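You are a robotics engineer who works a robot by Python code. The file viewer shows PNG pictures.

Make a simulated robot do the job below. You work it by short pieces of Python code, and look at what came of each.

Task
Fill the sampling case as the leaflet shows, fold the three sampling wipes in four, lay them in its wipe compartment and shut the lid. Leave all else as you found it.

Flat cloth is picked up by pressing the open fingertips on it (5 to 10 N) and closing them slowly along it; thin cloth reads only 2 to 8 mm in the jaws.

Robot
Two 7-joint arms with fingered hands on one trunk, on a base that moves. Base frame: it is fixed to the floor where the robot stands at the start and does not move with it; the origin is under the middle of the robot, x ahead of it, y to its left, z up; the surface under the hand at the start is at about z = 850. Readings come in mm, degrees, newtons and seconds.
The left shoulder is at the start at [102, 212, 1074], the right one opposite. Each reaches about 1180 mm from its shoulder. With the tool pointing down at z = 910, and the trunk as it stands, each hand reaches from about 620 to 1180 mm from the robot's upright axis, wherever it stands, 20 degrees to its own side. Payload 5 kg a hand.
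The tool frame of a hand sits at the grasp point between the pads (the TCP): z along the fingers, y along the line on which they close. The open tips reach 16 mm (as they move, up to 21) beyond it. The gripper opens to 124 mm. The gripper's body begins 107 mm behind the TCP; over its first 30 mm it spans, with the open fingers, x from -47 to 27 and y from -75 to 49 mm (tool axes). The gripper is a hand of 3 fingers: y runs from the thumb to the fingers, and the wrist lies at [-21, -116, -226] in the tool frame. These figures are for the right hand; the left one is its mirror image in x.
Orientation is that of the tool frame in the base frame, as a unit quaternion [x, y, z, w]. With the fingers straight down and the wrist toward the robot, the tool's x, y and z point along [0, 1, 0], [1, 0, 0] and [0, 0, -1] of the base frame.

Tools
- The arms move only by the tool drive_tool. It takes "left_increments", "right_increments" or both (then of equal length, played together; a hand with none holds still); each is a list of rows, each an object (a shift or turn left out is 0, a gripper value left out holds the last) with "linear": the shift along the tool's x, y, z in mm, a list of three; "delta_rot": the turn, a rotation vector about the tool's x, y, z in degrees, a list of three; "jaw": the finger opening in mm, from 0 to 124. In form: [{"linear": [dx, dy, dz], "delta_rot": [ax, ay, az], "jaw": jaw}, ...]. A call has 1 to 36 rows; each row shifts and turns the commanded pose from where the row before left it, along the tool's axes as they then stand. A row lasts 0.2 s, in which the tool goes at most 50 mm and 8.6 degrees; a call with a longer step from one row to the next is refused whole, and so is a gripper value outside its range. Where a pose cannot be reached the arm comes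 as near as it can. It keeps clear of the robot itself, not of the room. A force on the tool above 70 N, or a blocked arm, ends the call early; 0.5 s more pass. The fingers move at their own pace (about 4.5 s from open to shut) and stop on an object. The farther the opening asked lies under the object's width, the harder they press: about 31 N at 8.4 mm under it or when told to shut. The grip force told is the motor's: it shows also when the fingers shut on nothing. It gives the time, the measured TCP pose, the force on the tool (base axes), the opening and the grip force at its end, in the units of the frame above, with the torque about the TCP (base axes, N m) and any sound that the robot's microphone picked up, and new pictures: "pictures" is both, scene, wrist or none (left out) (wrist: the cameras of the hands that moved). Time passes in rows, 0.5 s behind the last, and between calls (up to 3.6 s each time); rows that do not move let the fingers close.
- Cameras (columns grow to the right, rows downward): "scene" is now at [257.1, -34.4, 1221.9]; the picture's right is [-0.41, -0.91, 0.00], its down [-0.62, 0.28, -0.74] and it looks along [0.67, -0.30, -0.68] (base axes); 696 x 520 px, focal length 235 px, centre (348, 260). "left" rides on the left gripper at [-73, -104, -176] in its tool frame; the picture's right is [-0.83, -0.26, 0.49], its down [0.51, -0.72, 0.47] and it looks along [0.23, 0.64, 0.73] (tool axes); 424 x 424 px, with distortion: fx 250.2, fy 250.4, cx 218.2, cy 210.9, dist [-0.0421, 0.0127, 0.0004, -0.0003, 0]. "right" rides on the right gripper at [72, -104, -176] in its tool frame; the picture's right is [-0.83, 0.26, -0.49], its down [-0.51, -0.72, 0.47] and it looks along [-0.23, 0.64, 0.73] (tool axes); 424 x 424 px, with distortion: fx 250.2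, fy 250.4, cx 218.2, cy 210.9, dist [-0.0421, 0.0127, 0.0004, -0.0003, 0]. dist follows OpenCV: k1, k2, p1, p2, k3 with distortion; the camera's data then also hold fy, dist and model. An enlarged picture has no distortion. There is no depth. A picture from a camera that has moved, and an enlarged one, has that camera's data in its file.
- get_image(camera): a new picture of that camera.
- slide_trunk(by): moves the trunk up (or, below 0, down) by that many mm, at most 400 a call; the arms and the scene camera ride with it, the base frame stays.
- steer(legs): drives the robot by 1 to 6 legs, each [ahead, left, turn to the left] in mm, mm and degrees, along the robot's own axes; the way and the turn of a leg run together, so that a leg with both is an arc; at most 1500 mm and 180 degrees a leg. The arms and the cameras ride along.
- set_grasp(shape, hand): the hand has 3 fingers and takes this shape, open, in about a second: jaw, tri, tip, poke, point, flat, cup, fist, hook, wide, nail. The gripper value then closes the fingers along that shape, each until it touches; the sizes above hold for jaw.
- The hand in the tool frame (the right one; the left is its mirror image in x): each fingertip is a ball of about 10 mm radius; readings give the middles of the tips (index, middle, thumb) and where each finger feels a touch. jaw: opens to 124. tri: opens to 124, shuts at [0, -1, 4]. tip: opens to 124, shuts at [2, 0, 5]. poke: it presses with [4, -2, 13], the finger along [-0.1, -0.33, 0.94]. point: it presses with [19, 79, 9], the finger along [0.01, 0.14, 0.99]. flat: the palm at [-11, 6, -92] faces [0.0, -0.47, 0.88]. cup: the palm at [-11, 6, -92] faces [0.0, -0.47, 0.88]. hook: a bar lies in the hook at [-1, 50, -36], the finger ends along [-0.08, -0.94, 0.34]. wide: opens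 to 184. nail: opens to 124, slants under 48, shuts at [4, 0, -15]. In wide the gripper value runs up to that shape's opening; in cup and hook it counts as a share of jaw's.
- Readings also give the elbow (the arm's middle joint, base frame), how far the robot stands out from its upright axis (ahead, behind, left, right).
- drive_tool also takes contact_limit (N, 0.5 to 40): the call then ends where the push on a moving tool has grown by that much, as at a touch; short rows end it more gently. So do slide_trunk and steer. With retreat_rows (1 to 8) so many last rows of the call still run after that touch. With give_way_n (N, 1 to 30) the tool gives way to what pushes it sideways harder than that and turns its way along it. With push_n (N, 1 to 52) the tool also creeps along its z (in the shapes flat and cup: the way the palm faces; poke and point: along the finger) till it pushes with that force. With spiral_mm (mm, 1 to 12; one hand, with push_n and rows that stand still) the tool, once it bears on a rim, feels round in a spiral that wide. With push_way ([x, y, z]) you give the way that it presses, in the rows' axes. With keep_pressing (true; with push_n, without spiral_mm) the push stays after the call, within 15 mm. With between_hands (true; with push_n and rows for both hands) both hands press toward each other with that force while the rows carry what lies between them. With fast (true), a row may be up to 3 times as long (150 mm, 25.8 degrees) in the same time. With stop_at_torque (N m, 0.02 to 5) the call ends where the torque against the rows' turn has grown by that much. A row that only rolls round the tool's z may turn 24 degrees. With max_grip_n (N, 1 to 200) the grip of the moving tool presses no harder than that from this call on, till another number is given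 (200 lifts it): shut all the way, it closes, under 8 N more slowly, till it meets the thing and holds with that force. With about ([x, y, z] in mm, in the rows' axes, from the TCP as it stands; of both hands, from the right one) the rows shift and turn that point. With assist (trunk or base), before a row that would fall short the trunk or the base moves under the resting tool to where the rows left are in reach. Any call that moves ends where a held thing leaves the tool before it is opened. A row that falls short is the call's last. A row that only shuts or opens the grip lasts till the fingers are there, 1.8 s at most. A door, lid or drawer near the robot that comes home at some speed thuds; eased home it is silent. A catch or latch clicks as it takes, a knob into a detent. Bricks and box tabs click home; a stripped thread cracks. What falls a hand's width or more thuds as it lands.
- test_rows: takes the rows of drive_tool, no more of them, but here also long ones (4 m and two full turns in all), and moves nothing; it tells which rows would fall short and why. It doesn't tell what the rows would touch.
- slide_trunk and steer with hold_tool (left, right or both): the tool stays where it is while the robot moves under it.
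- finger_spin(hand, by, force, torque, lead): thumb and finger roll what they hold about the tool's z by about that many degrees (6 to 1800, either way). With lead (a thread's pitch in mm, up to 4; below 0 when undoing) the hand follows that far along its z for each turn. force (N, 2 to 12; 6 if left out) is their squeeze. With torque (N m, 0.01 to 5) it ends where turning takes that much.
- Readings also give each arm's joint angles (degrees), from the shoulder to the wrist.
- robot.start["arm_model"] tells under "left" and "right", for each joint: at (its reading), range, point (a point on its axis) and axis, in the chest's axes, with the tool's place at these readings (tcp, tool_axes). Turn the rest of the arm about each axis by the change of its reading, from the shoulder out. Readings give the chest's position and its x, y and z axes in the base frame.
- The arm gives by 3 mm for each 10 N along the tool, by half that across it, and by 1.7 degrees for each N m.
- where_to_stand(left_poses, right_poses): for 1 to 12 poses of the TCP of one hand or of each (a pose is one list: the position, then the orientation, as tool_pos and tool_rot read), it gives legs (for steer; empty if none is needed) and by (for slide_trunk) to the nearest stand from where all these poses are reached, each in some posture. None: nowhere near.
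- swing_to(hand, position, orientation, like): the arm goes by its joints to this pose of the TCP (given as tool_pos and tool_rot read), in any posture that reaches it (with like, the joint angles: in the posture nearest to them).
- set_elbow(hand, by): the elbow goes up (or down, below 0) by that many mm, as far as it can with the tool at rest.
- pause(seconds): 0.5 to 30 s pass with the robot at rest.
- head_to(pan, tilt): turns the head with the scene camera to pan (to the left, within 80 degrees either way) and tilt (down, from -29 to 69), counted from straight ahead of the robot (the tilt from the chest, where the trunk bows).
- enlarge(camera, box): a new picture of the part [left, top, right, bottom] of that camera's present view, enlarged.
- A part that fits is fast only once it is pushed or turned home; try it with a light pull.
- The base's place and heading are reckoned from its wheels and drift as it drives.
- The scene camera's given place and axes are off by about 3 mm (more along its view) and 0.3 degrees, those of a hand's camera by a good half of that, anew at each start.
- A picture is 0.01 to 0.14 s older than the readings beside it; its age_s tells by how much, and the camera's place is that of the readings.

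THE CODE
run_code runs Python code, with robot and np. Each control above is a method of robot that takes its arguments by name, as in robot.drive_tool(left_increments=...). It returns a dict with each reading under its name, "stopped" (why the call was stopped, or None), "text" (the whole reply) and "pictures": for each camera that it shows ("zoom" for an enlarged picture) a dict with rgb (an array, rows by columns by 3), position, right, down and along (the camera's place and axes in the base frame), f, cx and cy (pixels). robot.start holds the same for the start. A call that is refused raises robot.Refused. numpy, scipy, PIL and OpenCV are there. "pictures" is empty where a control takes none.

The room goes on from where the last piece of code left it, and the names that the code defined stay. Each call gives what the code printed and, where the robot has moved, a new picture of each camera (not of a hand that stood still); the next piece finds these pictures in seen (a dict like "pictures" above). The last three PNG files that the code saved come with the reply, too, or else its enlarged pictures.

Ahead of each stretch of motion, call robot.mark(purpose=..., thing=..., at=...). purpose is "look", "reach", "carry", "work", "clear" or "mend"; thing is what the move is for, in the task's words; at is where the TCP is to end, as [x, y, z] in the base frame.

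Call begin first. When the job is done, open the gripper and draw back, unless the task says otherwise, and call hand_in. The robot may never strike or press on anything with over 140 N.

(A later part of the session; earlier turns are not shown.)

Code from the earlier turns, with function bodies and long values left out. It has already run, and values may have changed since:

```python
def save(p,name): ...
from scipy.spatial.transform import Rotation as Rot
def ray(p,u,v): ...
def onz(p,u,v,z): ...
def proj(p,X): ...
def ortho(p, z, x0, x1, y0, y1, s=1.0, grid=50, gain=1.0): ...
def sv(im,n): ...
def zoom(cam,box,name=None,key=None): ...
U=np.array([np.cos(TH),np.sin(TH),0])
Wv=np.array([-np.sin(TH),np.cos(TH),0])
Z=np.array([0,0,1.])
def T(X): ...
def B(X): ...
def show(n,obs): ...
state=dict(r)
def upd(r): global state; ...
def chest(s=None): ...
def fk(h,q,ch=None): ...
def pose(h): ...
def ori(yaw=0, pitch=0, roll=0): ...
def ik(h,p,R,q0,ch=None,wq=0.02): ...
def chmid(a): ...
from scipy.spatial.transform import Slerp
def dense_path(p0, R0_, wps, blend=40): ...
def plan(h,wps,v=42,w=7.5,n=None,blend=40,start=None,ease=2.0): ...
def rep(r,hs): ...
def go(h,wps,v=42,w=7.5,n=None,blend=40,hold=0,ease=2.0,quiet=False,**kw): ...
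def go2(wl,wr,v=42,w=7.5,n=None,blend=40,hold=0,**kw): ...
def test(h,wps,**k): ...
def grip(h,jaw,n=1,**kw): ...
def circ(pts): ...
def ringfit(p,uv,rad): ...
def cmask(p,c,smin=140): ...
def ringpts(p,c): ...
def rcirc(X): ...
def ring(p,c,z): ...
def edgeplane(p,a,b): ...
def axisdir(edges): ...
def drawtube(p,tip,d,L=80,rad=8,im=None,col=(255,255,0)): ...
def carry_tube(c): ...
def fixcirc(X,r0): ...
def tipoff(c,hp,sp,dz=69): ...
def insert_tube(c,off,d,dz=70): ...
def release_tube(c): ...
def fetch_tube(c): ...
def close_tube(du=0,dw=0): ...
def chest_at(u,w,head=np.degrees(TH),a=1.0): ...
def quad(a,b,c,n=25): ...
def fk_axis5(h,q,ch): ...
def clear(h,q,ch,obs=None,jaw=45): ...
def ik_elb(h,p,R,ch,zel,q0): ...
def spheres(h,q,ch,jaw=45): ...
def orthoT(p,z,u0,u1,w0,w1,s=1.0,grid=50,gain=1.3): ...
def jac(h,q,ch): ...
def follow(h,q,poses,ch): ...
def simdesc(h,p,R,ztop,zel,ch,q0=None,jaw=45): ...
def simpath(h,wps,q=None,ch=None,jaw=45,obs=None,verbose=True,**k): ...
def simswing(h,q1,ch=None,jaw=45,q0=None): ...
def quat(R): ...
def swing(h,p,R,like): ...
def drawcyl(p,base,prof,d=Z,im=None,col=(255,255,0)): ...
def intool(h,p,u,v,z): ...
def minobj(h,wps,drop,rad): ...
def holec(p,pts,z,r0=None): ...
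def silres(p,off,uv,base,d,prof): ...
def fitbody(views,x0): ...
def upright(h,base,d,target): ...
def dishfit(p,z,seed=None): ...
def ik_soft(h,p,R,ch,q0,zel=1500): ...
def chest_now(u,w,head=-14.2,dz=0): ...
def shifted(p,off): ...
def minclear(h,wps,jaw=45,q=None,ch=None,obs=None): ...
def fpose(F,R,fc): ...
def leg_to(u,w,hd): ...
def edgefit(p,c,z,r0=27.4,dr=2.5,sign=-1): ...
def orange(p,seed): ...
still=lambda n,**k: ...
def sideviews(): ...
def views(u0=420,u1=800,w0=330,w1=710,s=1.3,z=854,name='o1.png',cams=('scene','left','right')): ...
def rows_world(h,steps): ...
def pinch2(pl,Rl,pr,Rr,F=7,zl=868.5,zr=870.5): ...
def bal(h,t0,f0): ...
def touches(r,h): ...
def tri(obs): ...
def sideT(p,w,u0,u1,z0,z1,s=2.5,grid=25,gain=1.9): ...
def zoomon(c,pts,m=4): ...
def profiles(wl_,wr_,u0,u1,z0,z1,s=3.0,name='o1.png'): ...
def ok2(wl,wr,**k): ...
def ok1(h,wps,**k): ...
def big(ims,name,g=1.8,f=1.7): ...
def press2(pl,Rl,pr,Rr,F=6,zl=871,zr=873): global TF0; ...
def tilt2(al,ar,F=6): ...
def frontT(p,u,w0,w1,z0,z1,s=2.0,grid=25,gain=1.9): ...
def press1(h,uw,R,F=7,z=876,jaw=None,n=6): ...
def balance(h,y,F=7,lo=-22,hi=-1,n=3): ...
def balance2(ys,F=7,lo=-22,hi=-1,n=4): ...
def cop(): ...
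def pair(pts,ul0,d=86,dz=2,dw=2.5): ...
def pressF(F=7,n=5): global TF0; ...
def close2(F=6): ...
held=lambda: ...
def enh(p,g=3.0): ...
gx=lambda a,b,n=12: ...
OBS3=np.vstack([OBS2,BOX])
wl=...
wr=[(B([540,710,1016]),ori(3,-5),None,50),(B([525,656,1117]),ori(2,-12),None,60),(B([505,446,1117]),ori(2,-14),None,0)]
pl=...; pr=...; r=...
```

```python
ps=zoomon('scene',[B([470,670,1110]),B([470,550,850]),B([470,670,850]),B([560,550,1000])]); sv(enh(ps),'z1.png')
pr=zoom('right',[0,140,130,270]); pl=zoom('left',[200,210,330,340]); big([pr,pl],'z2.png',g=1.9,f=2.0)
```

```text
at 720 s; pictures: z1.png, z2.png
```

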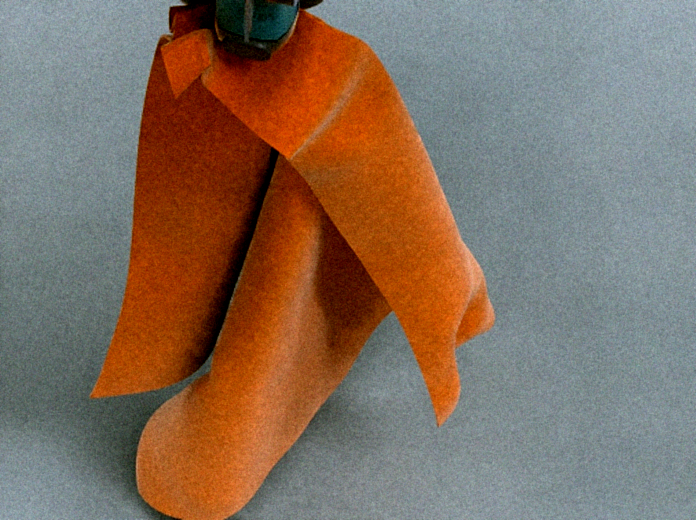

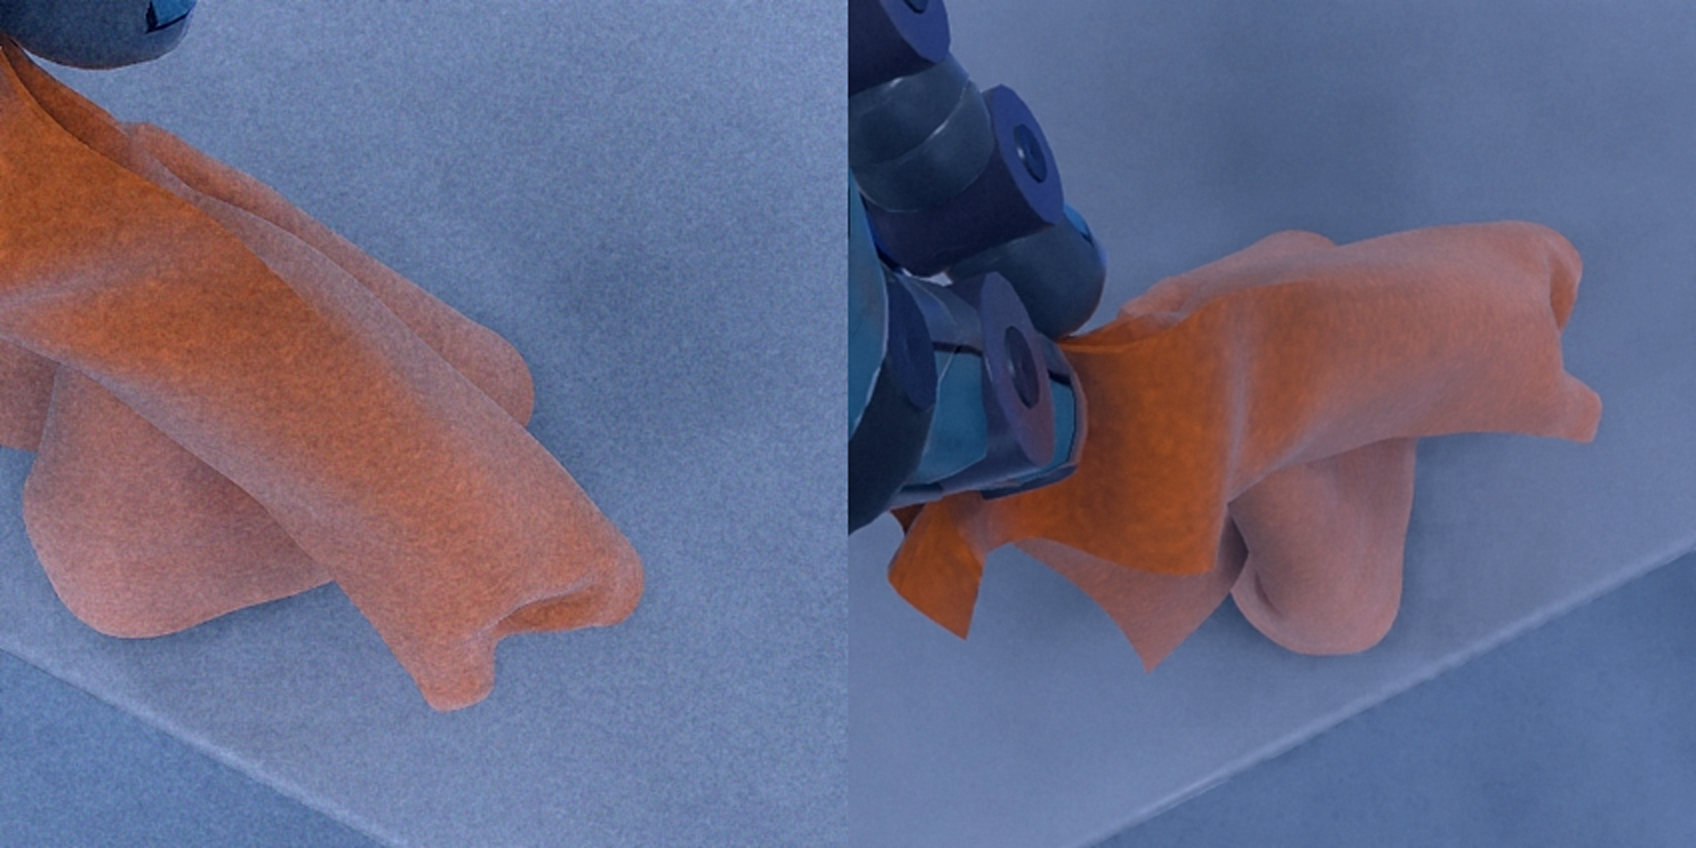

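```python
def t3(s=None,r=None,l=None):
    o=[]
    if s: o.append((ps,s))
    if r: o.append((pr,(r[0]/2,r[1]/2)))
    if l: o.append((pl,((l[0]-848)/2,l[1]/2)))
    return tri(o)
print('B tip',t3((439,426),(435,708),(1592,441)))
print('B lobe',t3((459,395),(492,690),(1601,400)))
print('notch',t3((457,347),(497,632),(1563,368)))
print('lobe2',t3((494,322),(638,600),(1582,262)))
print('lobe2 top',t3((470,255),(605,560),(1545,255)))
print('kink on AB',t3((290,160),None,(1212,573)))
print('A tip',t3((177,98),None,(965,638)))
print('D tip',t3((92,397),None,(1150,672)))
print('C lobe near',t3((190,525),(110,635),(1325,655)))
print('far lobe',t3(None,(525,380),(1295,232)))
```

```text
B tip (array([473., 588., 900.]), [1.0, 2.7, 3.5])
B lobe (array([481., 580., 905.]), [1.1, 1.5, 2.5])
notch (array([489., 583., 926.]), [0.9, 2.2, 2.1])
lobe2 (array([513., 567., 896.]), [1.0, 2.9, 2.7])
lobe2 top (array([510., 574., 944.]), [4.4, 0.6, 3.8])
kink on AB (array([ 470.,  634., 1073.]), [0.5, 0.5])
A tip (array([ 475.,  663., 1095.]), [0.1, 0.1])
D tip (array([475., 702., 916.]), [0.9, 0.9])
C lobe near (array([461., 675., 840.]), [1.0, 5.8, 5.1])
far lobe (array([549., 620., 904.]), [3.0, 3.0])
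at 720 s; pictures: none, as the robot has not moved
```

```python
def Rlev(az,down=0):
    # right hand, fingers level, pointing az deg left of the table normal, camera on top
    a=np.radians(az); d=np.radians(down)
    z=(U*np.cos(a)+Wv*np.sin(a))*np.cos(d)-Z*np.sin(d); y=U*np.sin(a)-Wv*np.cos(a)
    return np.column_stack([np.cross(y,z),y,z])
for yaw in (60,75,90):
  for (u,w,z) in ((600,660,1190),(620,720,1190)):
    wl=[(B([u,w,z]),ori(yaw,0),None,0)]
    rows=plan('left',wl)[0]
    t=robot.test_rows(left_increments=rows)['text']; print(yaw,u,w,t[:150].replace('\n',' '))
    simpath('left',wl,obs=OBS3)
for az in (35,50,65):
    wr=[(B([580,590,985]),Rlev(az,5),None,0)]
    t=robot.test_rows(right_increments=plan('right',wr)[0])['text']; print('R',az,t[:200].replace('\n',' '))
    simpath('right',wr,obs=OBS3)
```

```text
60 600 660 every row is in reach left fingertips at the last pose, as now bent (base frame): [[753.0, 490.0, 1184.0], [734.0, 506.0, 1186.0], [735.0, 486.0, 1185
left 11 rows end q [ 117.   26.  -97.  122.   84. -115.  152.] elb [ 522. 1011. 1464.] min clear ('upper', 209) row 0 end [('ttip', 332), ('cam', 335)] err 13.5 qmin [  93.   26.  -97.  122.   65. -115.   95.] qmax [ 117.   38.  -80.  138.   84. -102.  152.]
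60 620 720 every row is in reach left fingertips at the last pose, as now bent (base frame): [[787.0, 543.0, 1184.0], [767.0, 559.0, 1185.0], [769.0, 540.0, 1184
left 11 rows end q [ 115.   34.  -96.  123.   79. -115.  145.] elb [ 498. 1070. 1446.] min clear ('upper', 209) row 0 end [('upper', 299), ('fore', 313)] err 14.6 qmin [  93.   34.  -96.  123.   65. -115.   95.] qmax [ 115.   38.  -79.  138.   79. -102.  145.]
75 600 660 every row is in reach left fingertips at the last pose, as now bent (base frame): [[754.0, 492.0, 1184.0], [731.0, 503.0, 1185.0], [737.0, 484.0, 1184
left 13 rows end q [ 120.   23. -101.  117.   94. -115.  165.] elb [ 524.  990. 1486.] min clear ('upper', 209) row 0 end [('ttip', 325), ('cam', 326)] err 12.8 qmin [  93.   23. -101.  117.   65. -115.   95.] qmax [ 120.   38.  -80.  138.   94. -102.  165.]
75 620 720 every row is in reach left fingertips at the last pose, as now bent (base frame): [[788.0, 546.0, 1184.0], [765.0, 556.0, 1185.0], [771.0, 538.0, 1184
left 13 rows end q [ 119.   31. -101.  119.   89. -115.  159.] elb [ 502. 1047. 1477.] min clear ('upper', 209) row 0 end [('upper', 332), ('fore', 346)] err 13.6 qmin [  93.   31. -101.  119.   65. -115.   95.] qmax [ 119.   38.  -80.  138.   89. -102.  159.]
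90 600 660 every row is in reach left fingertips at the last pose, as now bent (base frame): [[754.0, 495.0, 1184.0], [729.0, 499.0, 1185.0], [739.0, 483.0, 1184
left 15 rows end q [ 122.   21. -104.  112.  103. -114.  172.] elb [ 524.  975. 1503.] min clear ('upper', 209) row 0 end [('cam', 319), ('ttip', 323)] err 12.2 qmin [  93.   21. -104.  112.   65. -115.   95.] qmax [ 122.   38.  -80.  138.  103. -102.  172.]
90 620 720 every row is in reach left fingertips at the last pose, as now bent (base frame): [[788.0, 548.0, 1184.0], [763.0, 553.0, 1185.0], [773.0, 537.0, 1184
left 15 rows end q [ 121.   28. -104.  114.   98. -115.  172.] elb [ 506. 1031. 1492.] min clear ('upper', 209) row 0 end [('upper', 352), ('ttip', 361)] err 12.8 qmin [  93.   28. -104.  114.   65. -115.   95.] qmax [ 121.   38.  -80.  138.   98. -102.  172.]
R 35 right hand would fall short: row 3, 4, 5, 6, 7, 8, 9, 10, 11, 12, 13, 14, 15, 16 (row 3: joint 4 at its end (1 is at the shoulder); short by 11.0 mm and 6.0 degrees; another posture of the arm reaches
right 17 rows end q [ 33.  41. -76. 128. -57. -81. 172.] elb [ 228.  124. 1000.] min clear ('fing', 145) row 6 end [('fore', 151), ('knuck', 171)] err 61.7 qmin [ 33.  41. -79. 128. -57. -91.  76.] qmax [ 88.  69. -74. 144.  66. -70. 172.]
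R 50 right hand would fall short: row 3, 4, 5, 6, 7, 8, 9, 10, 11, 12, 13, 14, 15 (row 3: joint 4 at its end (1 is at the shoulder); short by 14.0 mm and 7.0 degrees; another posture of the arm reaches the
right 16 rows end q [ 26.  47. -66. 129. -56. -57. 172.] elb [ 180.   82. 1022.] min clear ('fore', 141) row 14 end [('fore', 141), ('knuck', 156)] err 37.6 qmin [ 26.  47. -75. 129. -56. -90.  76.] qmax [ 88.  71. -66. 144.  66. -56. 172.]
R 65 right hand would fall short: row 4, 5, 7 (row 4: joint 4 at its end (1 is at the shoulder); short by 16.0 mm and 7.0 degrees; another posture of the arm reaches the last pose; with assist the robot lo
right 15 rows end q [ 17.  49. -50. 127. -52. -31. 172.] elb [ 134.   68. 1026.] min clear ('fore', 113) row 14 end [('fore', 113), ('cuff', 116)] err 10.1 qmin [ 17.  49. -74. 127. -52. -90.  76.] qmax [ 88.  72. -50. 144.  66. -31. 172.]
at 723 s; pictures: scene
```

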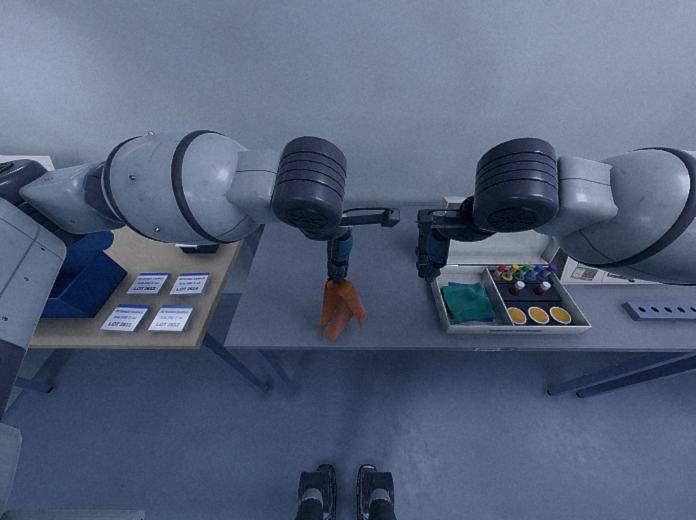

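```python
for (u,w,z) in ((660,610,985),(700,640,985)):
  for az in (50,65,80):
    for dn in (5,20,35):
        R=Rlev(az,dn); pre=B([u,w,z])-R[:,2]*70
        wr=[(B([590,470,1080]),Slerp([0,1],Rot.from_matrix([pose('right')[1],R]))(0.4).as_matrix(),None,40),(pre,R,None,10),(B([u,w,z]),R,None,0)]
        t=robot.test_rows(right_increments=plan('right',wr)[0][:36])['text']
        q=simpath('right',wr,obs=OBS3,verbose=False)
        print(u,w,az,dn,t[:75].replace('\n',' '),q.round(0),T(fk('right',q,chest())[2][3]).round(0),clear('right',q,chest(),OBS3,40))
```

```text
660 610 50 5 every row is in reach right fingertips at the last pose, as now bent (base  [ 29.  41. -60. 121. -49. -52. 171.] [215. 121. 998.] [('fore', 89), ('cuff', 160)]
660 610 50 20 every row is in reach right fingertips at the last pose, as now bent (base  [ 43.  45. -71. 127. -28. -64. 157.] [ 282.   99. 1050.] [('fore', 110), ('upper', 185)]
660 610 50 35 every row is in reach right fingertips at the last pose, as now bent (base  [ 54.  44. -76. 129. -10. -76. 145.] [ 337.  104. 1087.] [('fore', 137), ('upper', 170)]
660 610 65 5 every row is in reach right fingertips at the last pose, as now bent (base  [ 22.  41. -47. 119. -40. -26. 162.] [175. 114. 992.] [('fore', 66), ('cuff', 120)]
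660 610 65 20 every row is in reach right fingertips at the last pose, as now bent (base  [ 39.  49. -62. 125. -20. -42. 148.] [ 251.   71. 1062.] [('fore', 96), ('cuff', 150)]
660 610 65 35 every row is in reach right fingertips at the last pose, as now bent (base  [ 52.  49. -71. 128.  -3. -56. 134.] [ 308.   69. 1105.] [('fore', 135), ('knuck', 182)]
660 610 80 5 every row is in reach right fingertips at the last pose, as now bent (base  [ 24.  43. -42. 114.   6.  -6. 120.] [ 184.  104. 1003.] [('fore', 38), ('cuff', 90)]
660 610 80 20 every row is in reach right fingertips at the last pose, as now bent (base  [ 37.  50. -55. 120.   5. -22. 123.] [ 241.   62. 1068.] [('fore', 84), ('cuff', 125)]
660 610 80 35 every row is in reach right fingertips at the last pose, as now bent (base  [ 51.  53. -67. 124.  13. -37. 116.] [ 295.   50. 1120.] [('fore', 131), ('knuck', 169)]
700 640 50 5 every row is in reach right fingertips at the last pose, as now bent (base  [ 34.  36. -62. 116. -46. -52. 170.] [253. 153. 989.] [('fore', 71), ('upper', 183)]
700 640 50 20 every row is in reach right fingertips at the last pose, as now bent (base  [ 45.  39. -70. 121. -26. -63. 155.] [ 310.  134. 1036.] [('fore', 92), ('upper', 155)]
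700 640 50 35 every row is in reach right fingertips at the last pose, as now bent (base  [ 56.  39. -76. 124.  -8. -75. 143.] [ 366.  137. 1080.] [('fore', 125), ('upper', 147)]
700 640 65 5 every row is in reach right fingertips at the last pose, as now bent (base  [ 26.  36. -46. 114. -34. -25. 155.] [205. 153. 971.] [('fore', 45), ('cuff', 147)]
700 640 65 20 every row is in reach right fingertips at the last pose, as now bent (base  [ 41.  43. -62. 119. -16. -41. 143.] [ 281.  107. 1042.] [('fore', 81), ('cuff', 174)]
700 640 65 35 every row is in reach right fingertips at the last pose, as now bent (base  [ 54.  44. -71. 122.  -0. -56. 132.] [ 339.  102. 1091.] [('fore', 124), ('upper', 172)]
700 640 80 5 every row is in reach right fingertips at the last pose, as now bent (base  [ 29.  39. -45. 109.  11.  -7. 115.] [225. 133. 992.] [('fore', 17), ('cuff', 115)]
700 640 80 20 every row is in reach right fingertips at the last pose, as now bent (base  [ 41.  45. -56. 114.  10. -23. 118.] [ 277.   94. 1052.] [('fore', 70), ('cuff', 147)]
700 640 80 35 every row is in reach right fingertips at the last pose, as now bent (base  [ 54.  47. -67. 118.  16. -38. 113.] [ 329.   83. 1104.] [('fore', 124), ('cuff', 181)]
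at 723 s; pictures: scene
```

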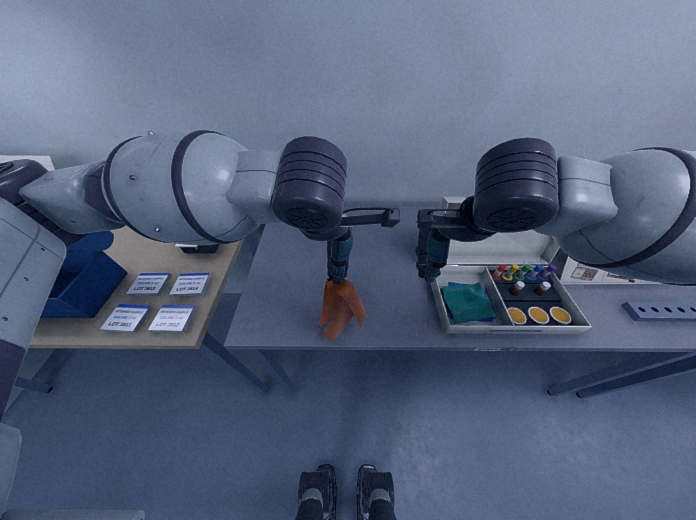

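```python
robot.mark(purpose='mend',thing='orange sampling wipe',at=B([655,605,1005]).tolist())
R=Rlev(60,15); pre=B([655,605,1005])-R[:,2]*110
wl=[(B([560,642,1185]),ori(20,-12),None,40),(B([610,648,1196]),ori(84,-6),None,0)]
wr=[(B([585,455,1085]),Slerp([0,1],Rot.from_matrix([pose('right')[1],R]))(0.4).as_matrix(),48,40),(pre,R,None,0)]
simpath('left',wl,obs=OBS3); simpath('right',wr,obs=OBS3)
if ok2(wl,wr,v=26,w=6):
    r=go2(wl,wr,v=26,w=6,hold=4); print(state['left_grip_force'])
```

```text
left 14 rows end q [ 116.   24.  -96.  113.   97. -115.  171.] elb [ 527.  998. 1465.] min clear ('upper', 210) row 0 end [('ttip', 311), ('thumb', 323)] err 10.4 qmin [  93.   24.  -96.  113.   65. -115.   95.] qmax [ 116.   38.  -76.  138.   97. -102.  171.]
right 14 rows end q [ 33.  65. -61. 135. -33. -43. 168.] elb [ 186.   -8. 1147.] min clear ('cuff', 133) row 13 end [('cuff', 133), ('palm', 139)] err 0.0 qmin [ 33.  64. -74. 135. -33. -90.  76.] qmax [ 88.  75. -61. 143.  66. -41. 168.]
left T [ 609.9  647.9 1195.3] F(T) [-0.1  0.3 -0.1] grip 0.0 24.8 q [ 135.   19. -116.  113.  108.  -97.  166.] elb [ 488.  961. 1593.]
right T [ 601.1  513.3 1032.3] F(T) [ 0.6 -0.   0.2] grip 49.3 0.0 q [ 29.  64. -56. 135. -31. -41. 164.] elb [ 172.   -4. 1133.]
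   | left_mean force: [0.08, 0.05, -0.08]
   | right_mean force: [0.58, -0.31, 0.42]
   | left joints allow a turn about the tool's z of: [340.0, -40.0]
   | right joints allow a turn about the tool's z of: [110.0, -30.0]
24.8
at 727 s; pictures: scene, right, left
```

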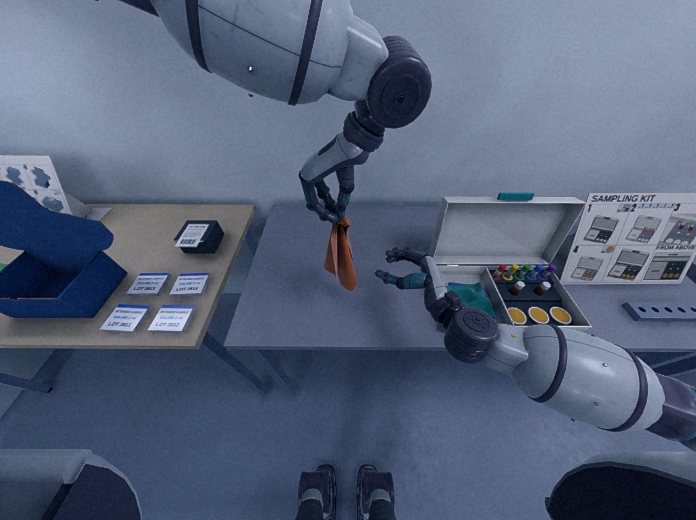

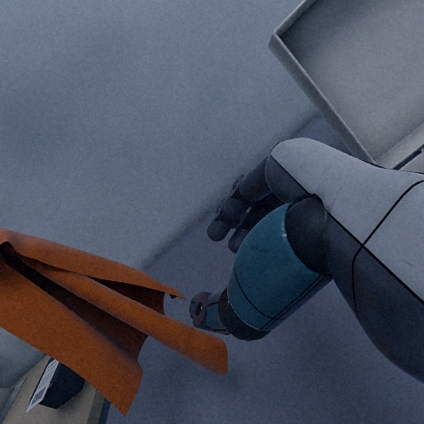

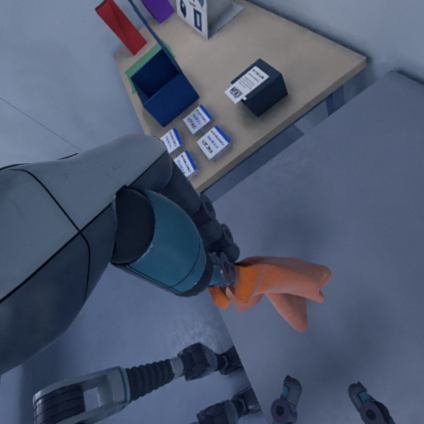

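```python
ps=zoom('scene',[290,205,410,295]); sv(enh(ps),'z1.png')
pr=zoom('right',[80,240,250,410]); pl=zoom('left',[215,225,345,355]); big([pr,pl],'z2.png',g=1.9,f=2.0)
```

```text
at 729 s; pictures: z1.png, z2.png
```

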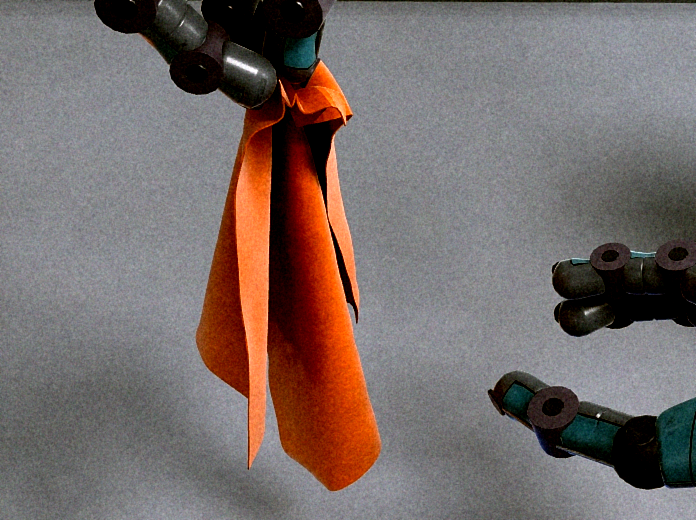

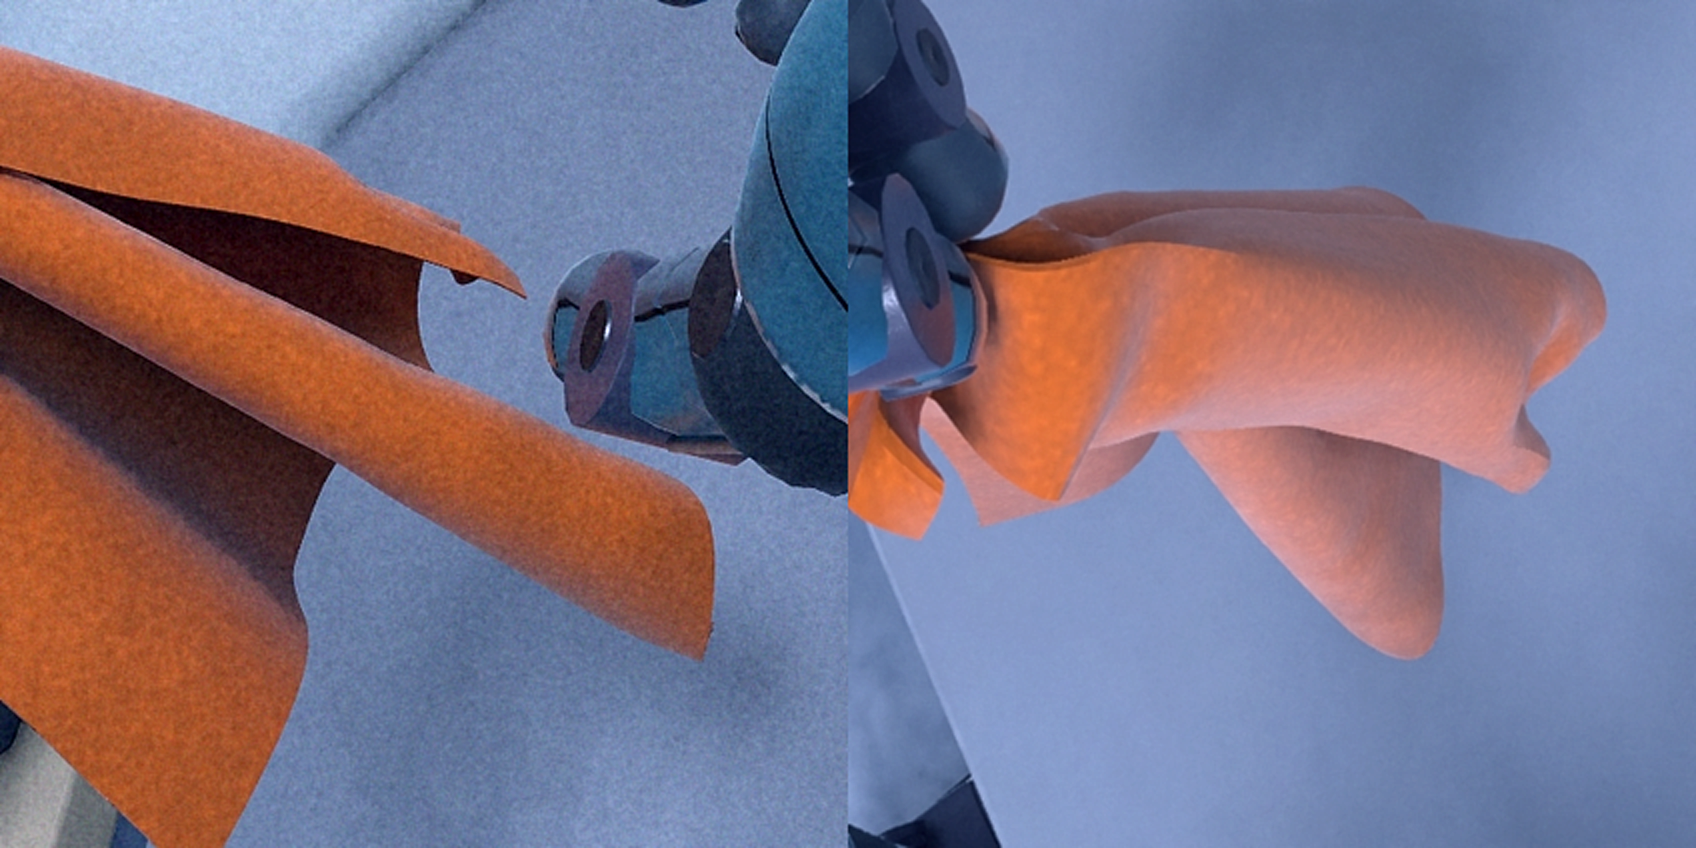

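```python
print('B tip',t3((357,322),(525,297),(1520,492)))
print('lobe2',t3(None,(458,224),(1605,305)))
print('notch',t3(None,(440,232),(1525,405)))
print('C tip',t3((333,490),(702,660),(1415,658)))
print('D tip',t3((248,468),None,(980,525)))
def rayT(p,xy,zs):
    d=p['along']+p['right']*(xy[0]-p['cx'])/p['f']+p['down']*(xy[1]-p['cy'])/p['f']
    return [T(p['position']+d*(z-p['position'][2])/d[2]).round(0) for z in zs]
# edge AB: match right-cam edge points to the left-cam edge polyline
EL=np.array([(1100,445),(1180,430),(1300,427),(1380,443),(1440,462),(1490,482),(1520,492)],float)
ELd=np.vstack([np.linspace(EL[i],EL[i+1],20) for i in range(len(EL)-1)])
for rp in [(150,201),(260,217),(350,240),(425,262),(480,279)]:
    c=[(t3(None,rp,tuple(l))) for l in ELd]; b=min(c,key=lambda x:x[1][0]); print('edge',rp,b)
for xy in [(330,215),(345,290),(360,360),(380,440)]: print('C ridge scene',xy,rayT(ps,xy,(1030,1000,970)))
for xy in [(250,290),(380,355),(480,395),(600,440)]: print('C ridge right',xy,rayT(pr,(xy[0]/2,xy[1]/2),(1030,1000,970)))
for xy in [(1540,245),(1605,305),(1530,395),(1440,462),(1440,600),(1300,570)]: print('left',xy,rayT(pl,((xy[0]-848)/2,xy[1]/2),(1030,1000,970)))
```

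```text
B tip (array([651., 611., 982.]), [2.3, 3.0, 2.7])
lobe2 (array([692., 634., 988.]), [2.5, 2.5])
notch (array([ 666.,  620., 1005.]), [3.8, 3.8])
C tip (array([596., 616., 910.]), [7.3, 6.6, 12.9])
D tip (array([ 542.,  662., 1008.]), [1.5, 1.5])
edge (150, 201) (array([ 635.,  624., 1076.]), [0.2, 0.2])
edge (260, 217) (array([ 642.,  619., 1053.]), [0.0, 0.0])
edge (350, 240) (array([ 646.,  616., 1032.]), [0.0, 0.0])
edge (425, 262) (array([ 649.,  613., 1012.]), [0.1, 0.1])
edge (480, 279) (array([652., 611., 996.]), [0.4, 0.4])
C ridge scene (330, 215) [array([ 678.,  624., 1030.]), array([ 708.,  624., 1000.]), array([737., 624., 970.])]
C ridge scene (345, 290) [array([ 628.,  617., 1030.]), array([ 654.,  616., 1000.]), array([681., 616., 970.])]
C ridge scene (360, 360) [array([ 586.,  610., 1030.]), array([ 609.,  609., 1000.]), array([633., 609., 970.])]
C ridge scene (380, 440) [array([ 541.,  602., 1030.]), array([ 562.,  601., 1000.]), array([583., 599., 970.])]
C ridge right (250, 290) [array([ 663.,  659., 1030.]), array([ 721.,  716., 1000.]), array([779., 772., 970.])]
C ridge right (380, 355) [array([ 605.,  601., 1030.]), array([ 648.,  642., 1000.]), array([692., 684., 970.])]
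C ridge right (480, 395) [array([ 577.,  570., 1030.]), array([ 613.,  605., 1000.]), array([650., 639., 970.])]
C ridge right (600, 440) [array([ 553.,  543., 1030.]), array([ 583.,  571., 1000.]), array([613., 598., 970.])]
left (1540, 245) [array([ 686.,  643., 1030.]), array([ 687.,  651., 1000.]), array([688., 658., 970.])]
left (1605, 305) [array([ 689.,  627., 1030.]), array([ 690.,  633., 1000.]), array([691., 639., 970.])]
left (1530, 395) [array([ 666.,  620., 1030.]), array([ 666.,  626., 1000.]), array([665., 631., 970.])]
left (1440, 462) [array([ 644.,  619., 1030.]), array([ 641.,  624., 1000.]), array([639., 629., 970.])]
left (1440, 600) [array([ 629.,  598., 1030.]), array([ 625.,  601., 1000.]), array([621., 605., 970.])]
left (1300, 570) [array([ 608.,  615., 1030.]), array([ 602.,  620., 1000.]), array([597., 625., 970.])]
at 729 s; pictures: none, as the robot has not moved
```

```python
Rg=Rlev(62,15); G=B([668,621,1014])
robot.mark(purpose='mend',thing='orange sampling wipe',at=G.tolist())
wr=[(G-Rg[:,2]*52,Rg,36,0)]
if ok1('right',wr): go('right',wr,v=18,hold=2)
ps=zoom('scene',[310,215,400,283]); sv(enh(ps),'z1.png')
pr=zoom('right',[130,200,270,340]); pl=zoom('left',[255,245,365,355]); big([pr,pl],'z2.png',g=1.9,f=2.0)
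```

```text
right T [ 644.3  577.2 1028. ] F(T) [ 0.3 -0.   0.3] grip 37.2 0.0 q [ 28.  50. -50. 130. -21. -41. 148.] elb [ 199.   62. 1049.]
   | left_mean force: [0.14, -0.35, -0.12]
   | right_mean force: [0.43, 0.02, 0.27]
   | right joints allow a turn about the tool's z of: [120.0, -40.0]
at 731 s; pictures: scene, right, z1.png, z2.png
```

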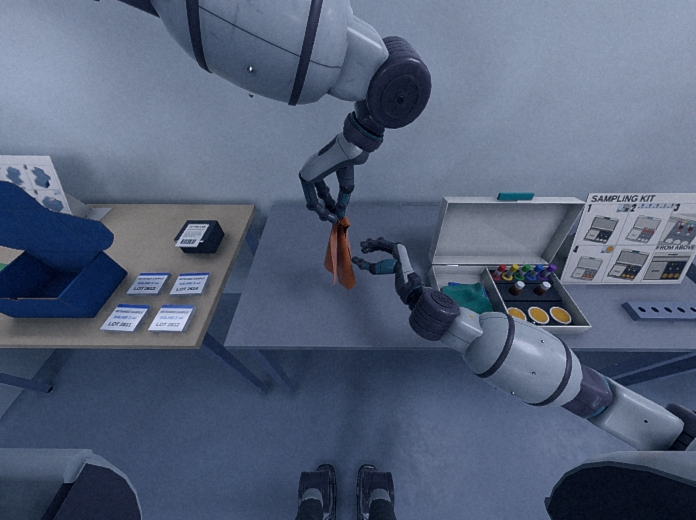

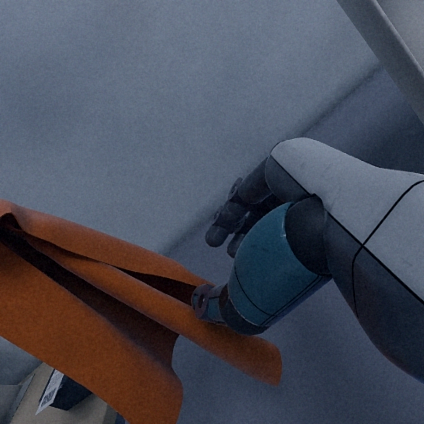

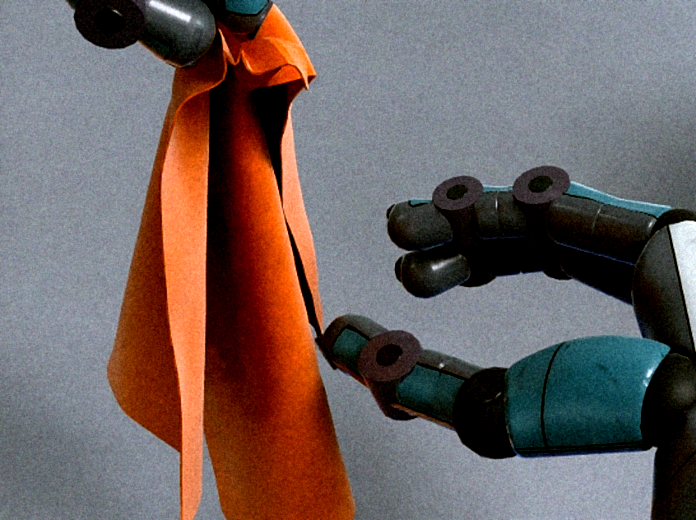

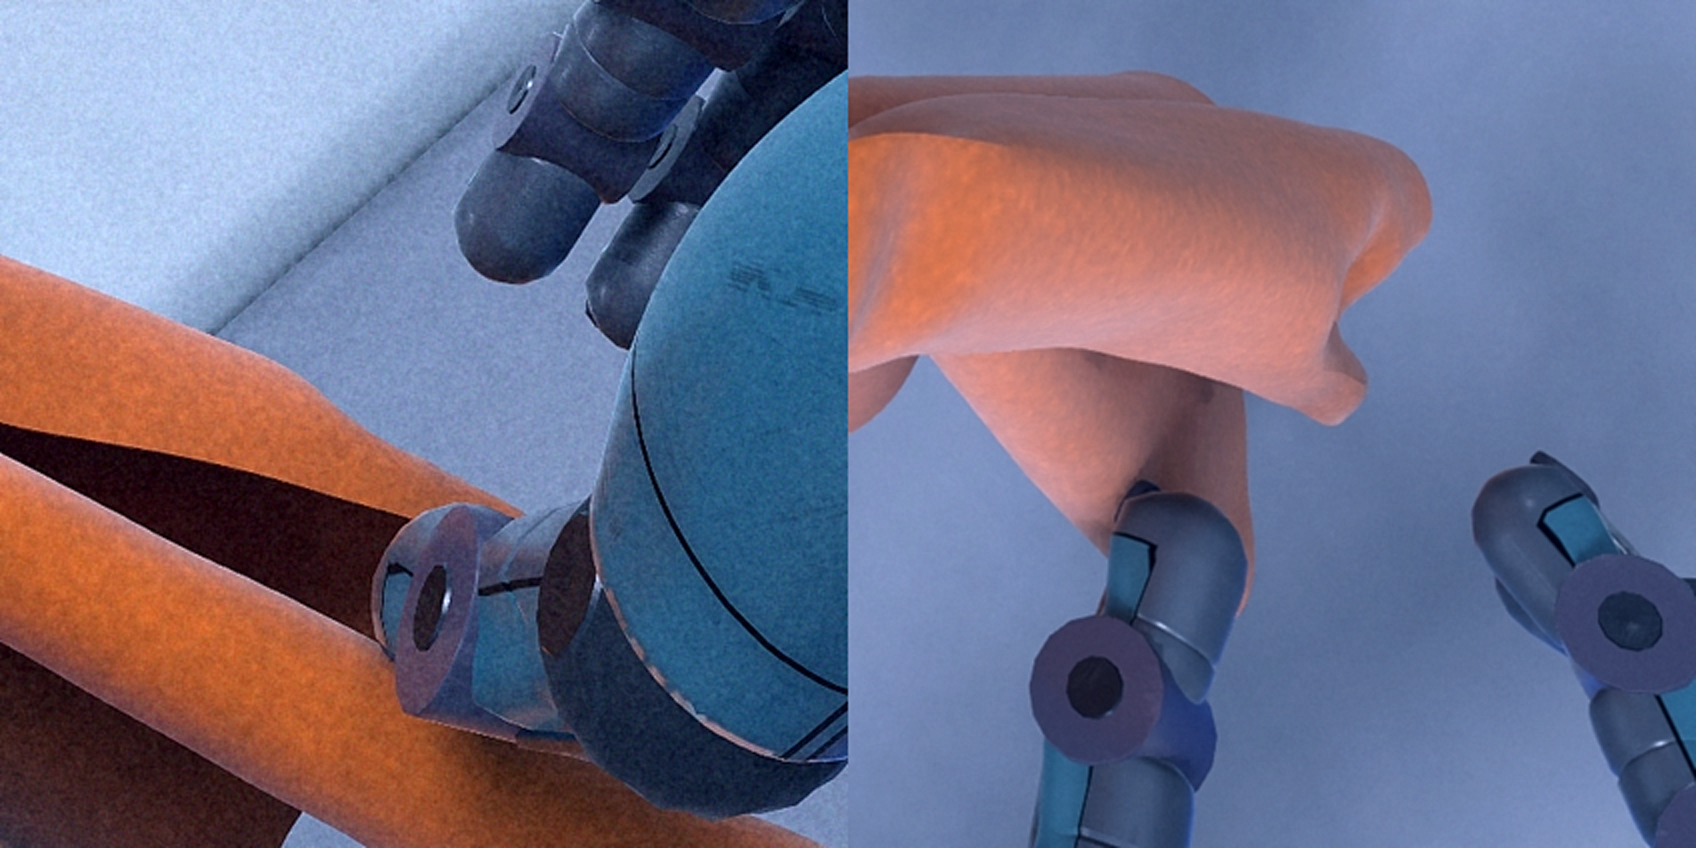

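```python
p,R=pose('right'); tips=np.array(state['right_fingertips']); print(tips)
px=lambda X: (proj(pl,np.atleast_2d(X))*2+[848,0]).round(0)
print('now',px(np.array([p+R@t for t in tips])))
print('thumb meas',t3((347,338),None,(1185,545)),'index',t3((412,224),None,(1525,515)),[T(p+R@t).round(0) for t in tips])
print('edge',px(np.array([B(x) for x in [(646,616,1032),(649,613,1012),(652,611,996)]])))
for d in (30,40,52): print(d,px(np.array([p+R@(t+[0,0,d]) for t in tips])).tolist())
```

```text
[[  9.3  27.    4.9]
 [-15.9  27.9   5.3]
 [  0.4 -29.1   3.1]]
now [[1581.  580.]
 [1600.  627.]
 [1212.  604.]]
thumb meas (array([ 621.,  603., 1022.]), [1.3, 1.3]) index (array([ 670.,  579., 1030.]), [2.9, 2.9]) [array([ 671.,  571., 1036.]), array([ 669.,  565., 1011.]), array([ 620.,  594., 1028.])]
edge [[1258.  398.]
 [1303.  418.]
 [1337.  428.]]
30 [[1545.0, 386.0], [1565.0, 440.0], [1200.0, 425.0]]
40 [[1534.0, 326.0], [1554.0, 382.0], [1197.0, 370.0]]
52 [[1522.0, 257.0], [1542.0, 316.0], [1193.0, 306.0]]
at 731 s; pictures: none, as the robot has not moved
```

```python
p,R=pose('right')
go('right',[(p+R[:,2]*47+Z*3-R[:,1]*2,R,None,0)],v=12,hold=1)
pl=zoom('left',[255,225,365,335]); p0=pl
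r=upd(robot.drive_tool(right_increments=[{'jaw':0.0}]+still(2),max_grip_n=25)); print(state['right_grip_force'],state['right_fingertips'],state['right_grip_width'])
ps=zoom('scene',[310,215,400,283]); sv(enh(ps),'z1.png')
pr=zoom('right',[130,200,270,340]); pl=zoom('left',[255,225,365,335]); big([p0,pl,pr],'z2.png',g=1.9,f=1.5)
```

```text
right T [ 664.4  618.2 1018.5] F(T) [ 0.5 -0.2  0.6] grip 37.2 0.0 q [ 32.  44. -53. 126. -20. -42. 145.] elb [ 227.   98. 1023.]
   | right joints allow a turn about the tool's z of: [120.0, -40.0]
24.7 [[10.1, 3.4, 4.7], [-16.4, 0.2, 3.9], [-0.7, -9.9, 4.2]] 0.0
at 737 s; pictures: scene, right, z1.png, z2.png
```

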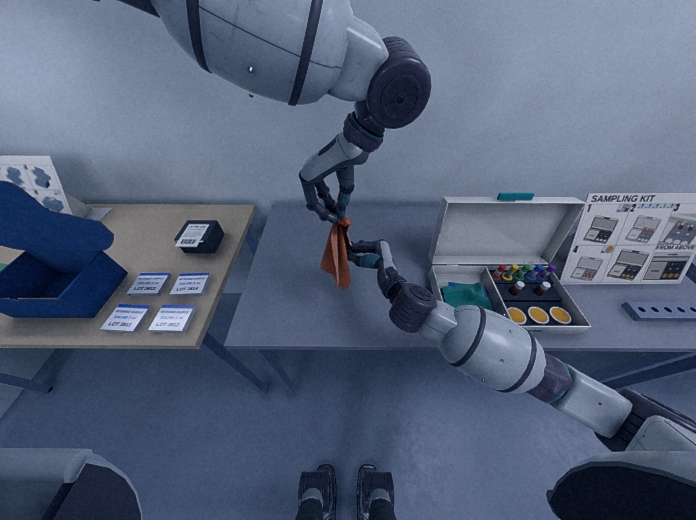

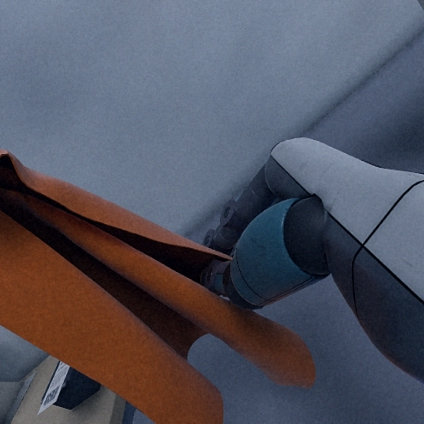

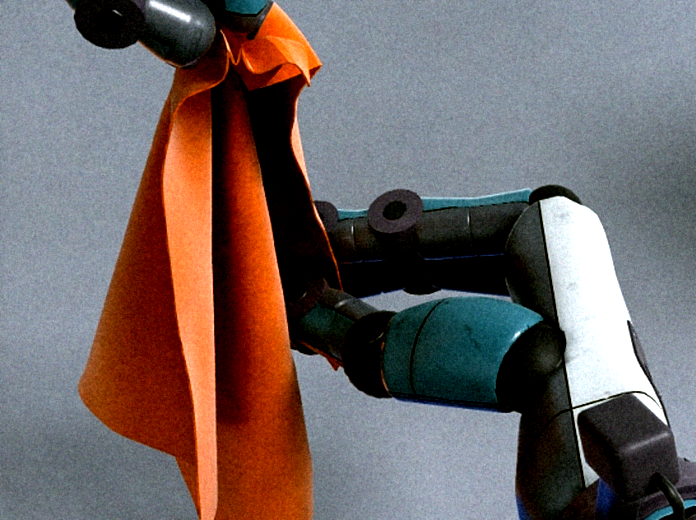

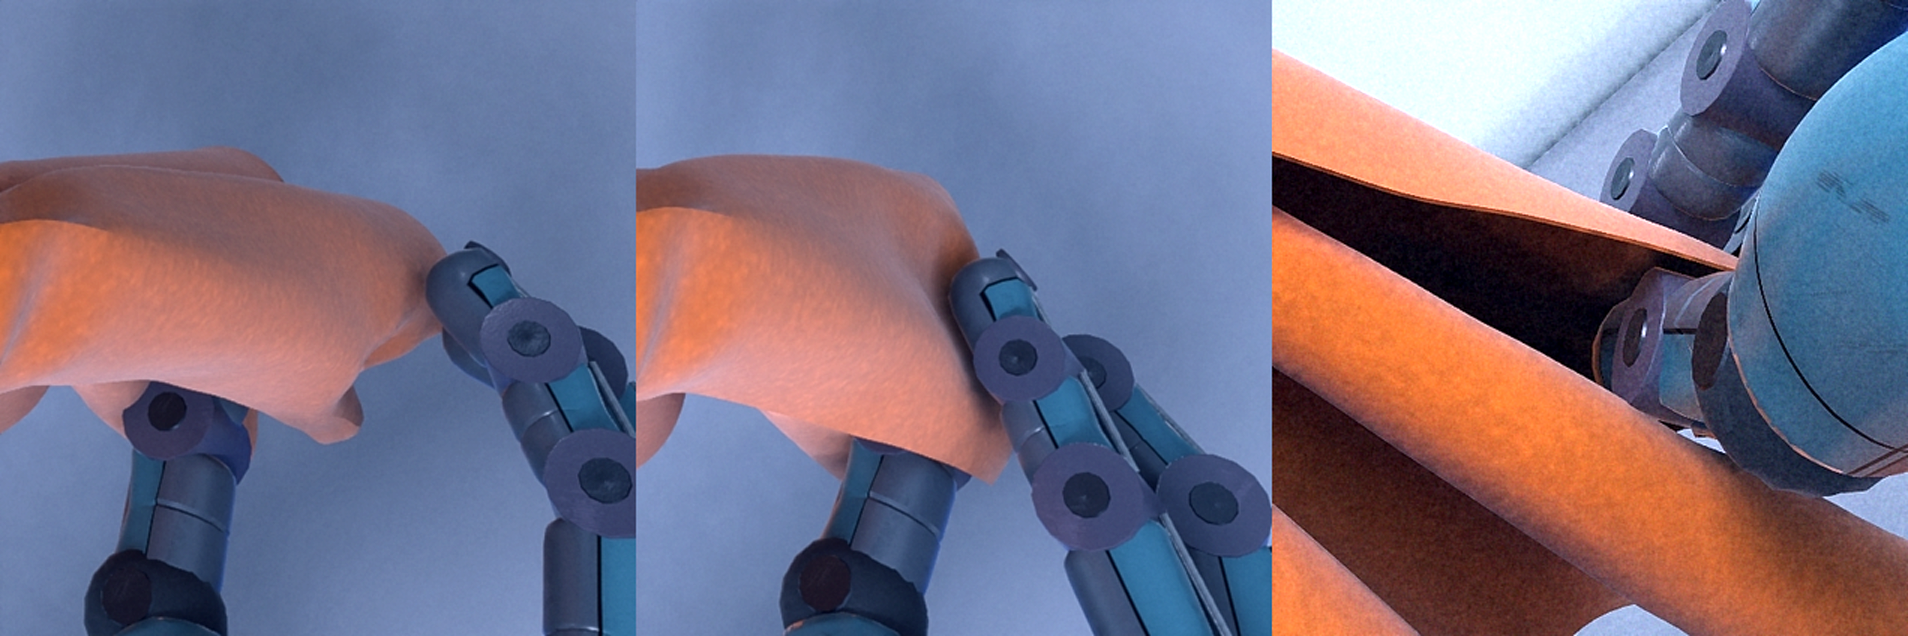

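```python
def sync_rows(h,f,N):
    pp,RR=pose(h); rows=[]
    for i in range(1,N+1):
        t=i/N; s=t*t*(3-2*t)*0.6+0.4*t
        p,R=f(s)
        rows.append({'linear':(RR.T@(p-pp)).round(3).tolist(),'delta_rot':np.degrees(Rot.from_matrix(RR.T@R).as_rotvec()).round(4).tolist()}); pp,RR=p,R
    return rows
pL,RL0=pose('left'); pR,RR0=pose('right'); d0=pR-pL; print(np.linalg.norm(d0))
pL1=B([518,640,1128]); d1=-Wv*187+Z*4
sL=Slerp([0,1],Rot.from_matrix([RL0,ori(-2,-14)])); sR=Slerp([0,1],Rot.from_matrix([RR0,ori(2,-14)]))
def fl(s):
    p=pL+(pL1-pL)*s**1.6; p[2]=pL[2]+(pL1[2]-pL[2])*s**3
    return p,sL(s).as_matrix()
def fr(s):
    a=d0/np.linalg.norm(d0); b=d1/np.linalg.norm(d1); om=np.arccos(a@b)
    dd=(np.sin((1-s)*om)*a+np.sin(s*om)*b)/np.sin(om)
    return fl(s)[0]+dd*(187-12*np.sin(np.pi*s)),sR(s).as_matrix()
N=22; rl=sync_rows('left',fl,N); rr=sync_rows('right',fr,N)
print(max(np.linalg.norm(x['delta_rot']) for x in rl+rr),max(np.linalg.norm(x['linear']) for x in rl+rr))
print(robot.test_rows(left_increments=rl,right_increments=rr)['text'][:400])
qs=follow('right',np.array(state['right_joint angles'],float),[(*fr(s),s) for s in np.linspace(0,1,15)],chest()); print(min(clear('right',q,chest(),OBS3,0)[0][1] for q in qs),qs[-1].round(0))
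```

```text
187.13933311840128
5.088770990131114 15.64589610728641
every row is in reach
left fingertips at the last pose, as now bent (base frame): [[658.0, 484.0, 1122.0], [663.0, 509.0, 1123.0], [647.0, 499.0, 1126.0]]
right fingertips at the last pose, as now bent (base frame): [[616.0, 324.0, 1126.0], [608.0, 299.0, 1128.0], [602.0, 316.0, 1130.0]]
103 [ 89.  61. -72. 141.  69. -93.  75.]
at 741 s; pictures: scene
```

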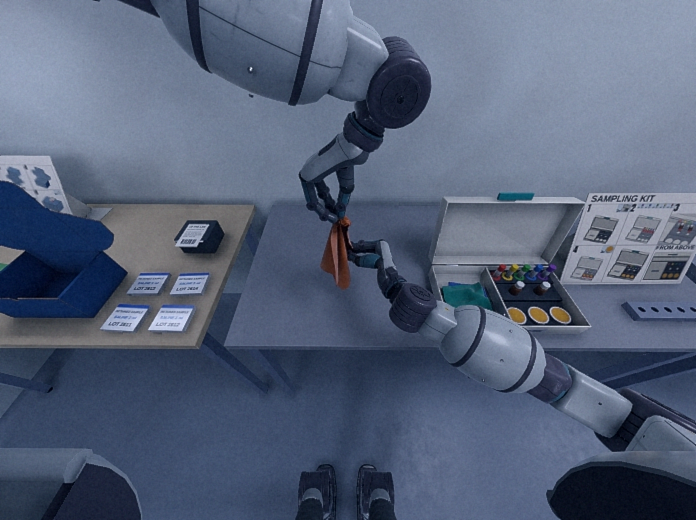

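```python
robot.mark(purpose='work',thing='orange sampling wipe',at=fr(1)[0].tolist())
r=upd(robot.drive_tool(left_increments=rl+still(2),right_increments=rr+still(2))); rep(r,['left','right']); print(held())
ps=zoomon('scene',[B([470,700,1130]),B([470,380,850]),B([470,700,850]),B([540,380,1130])])
sv(enh(ps),'z1.png')
pr=zoom('right',[0,130,240,370]); pl=zoom('left',[200,110,424,334]); big([pr,pl],'z2.png',g=1.8,f=2.0)
```

```text
left T [ 518.2  639.4 1127.7] F(T) [ 0.6 -0.5  0.4] grip 0.0 25.9 q [ 129.   35. -115.  136.   75.  -72.  102.] elb [ 464. 1078. 1531.]
right T [ 516.9  453.4 1131.8] F(T) [ 0.4 -0.1  0.1] grip 0.0 25.1 q [ 87.  61. -70. 142.  68. -94.  74.] elb [ 344.   10. 1300.]
   | left_mean force: [0.45, -0.51, 0.34]
   | right_mean force: [0.18, -0.05, -0.04]
   | left joints allow a turn about the tool's z of: [260.0, -120.0]
   | right joints allow a turn about the tool's z of: [120.0, -240.0]
True
at 746 s; pictures: scene, right, left, z1.png, z2.png
```

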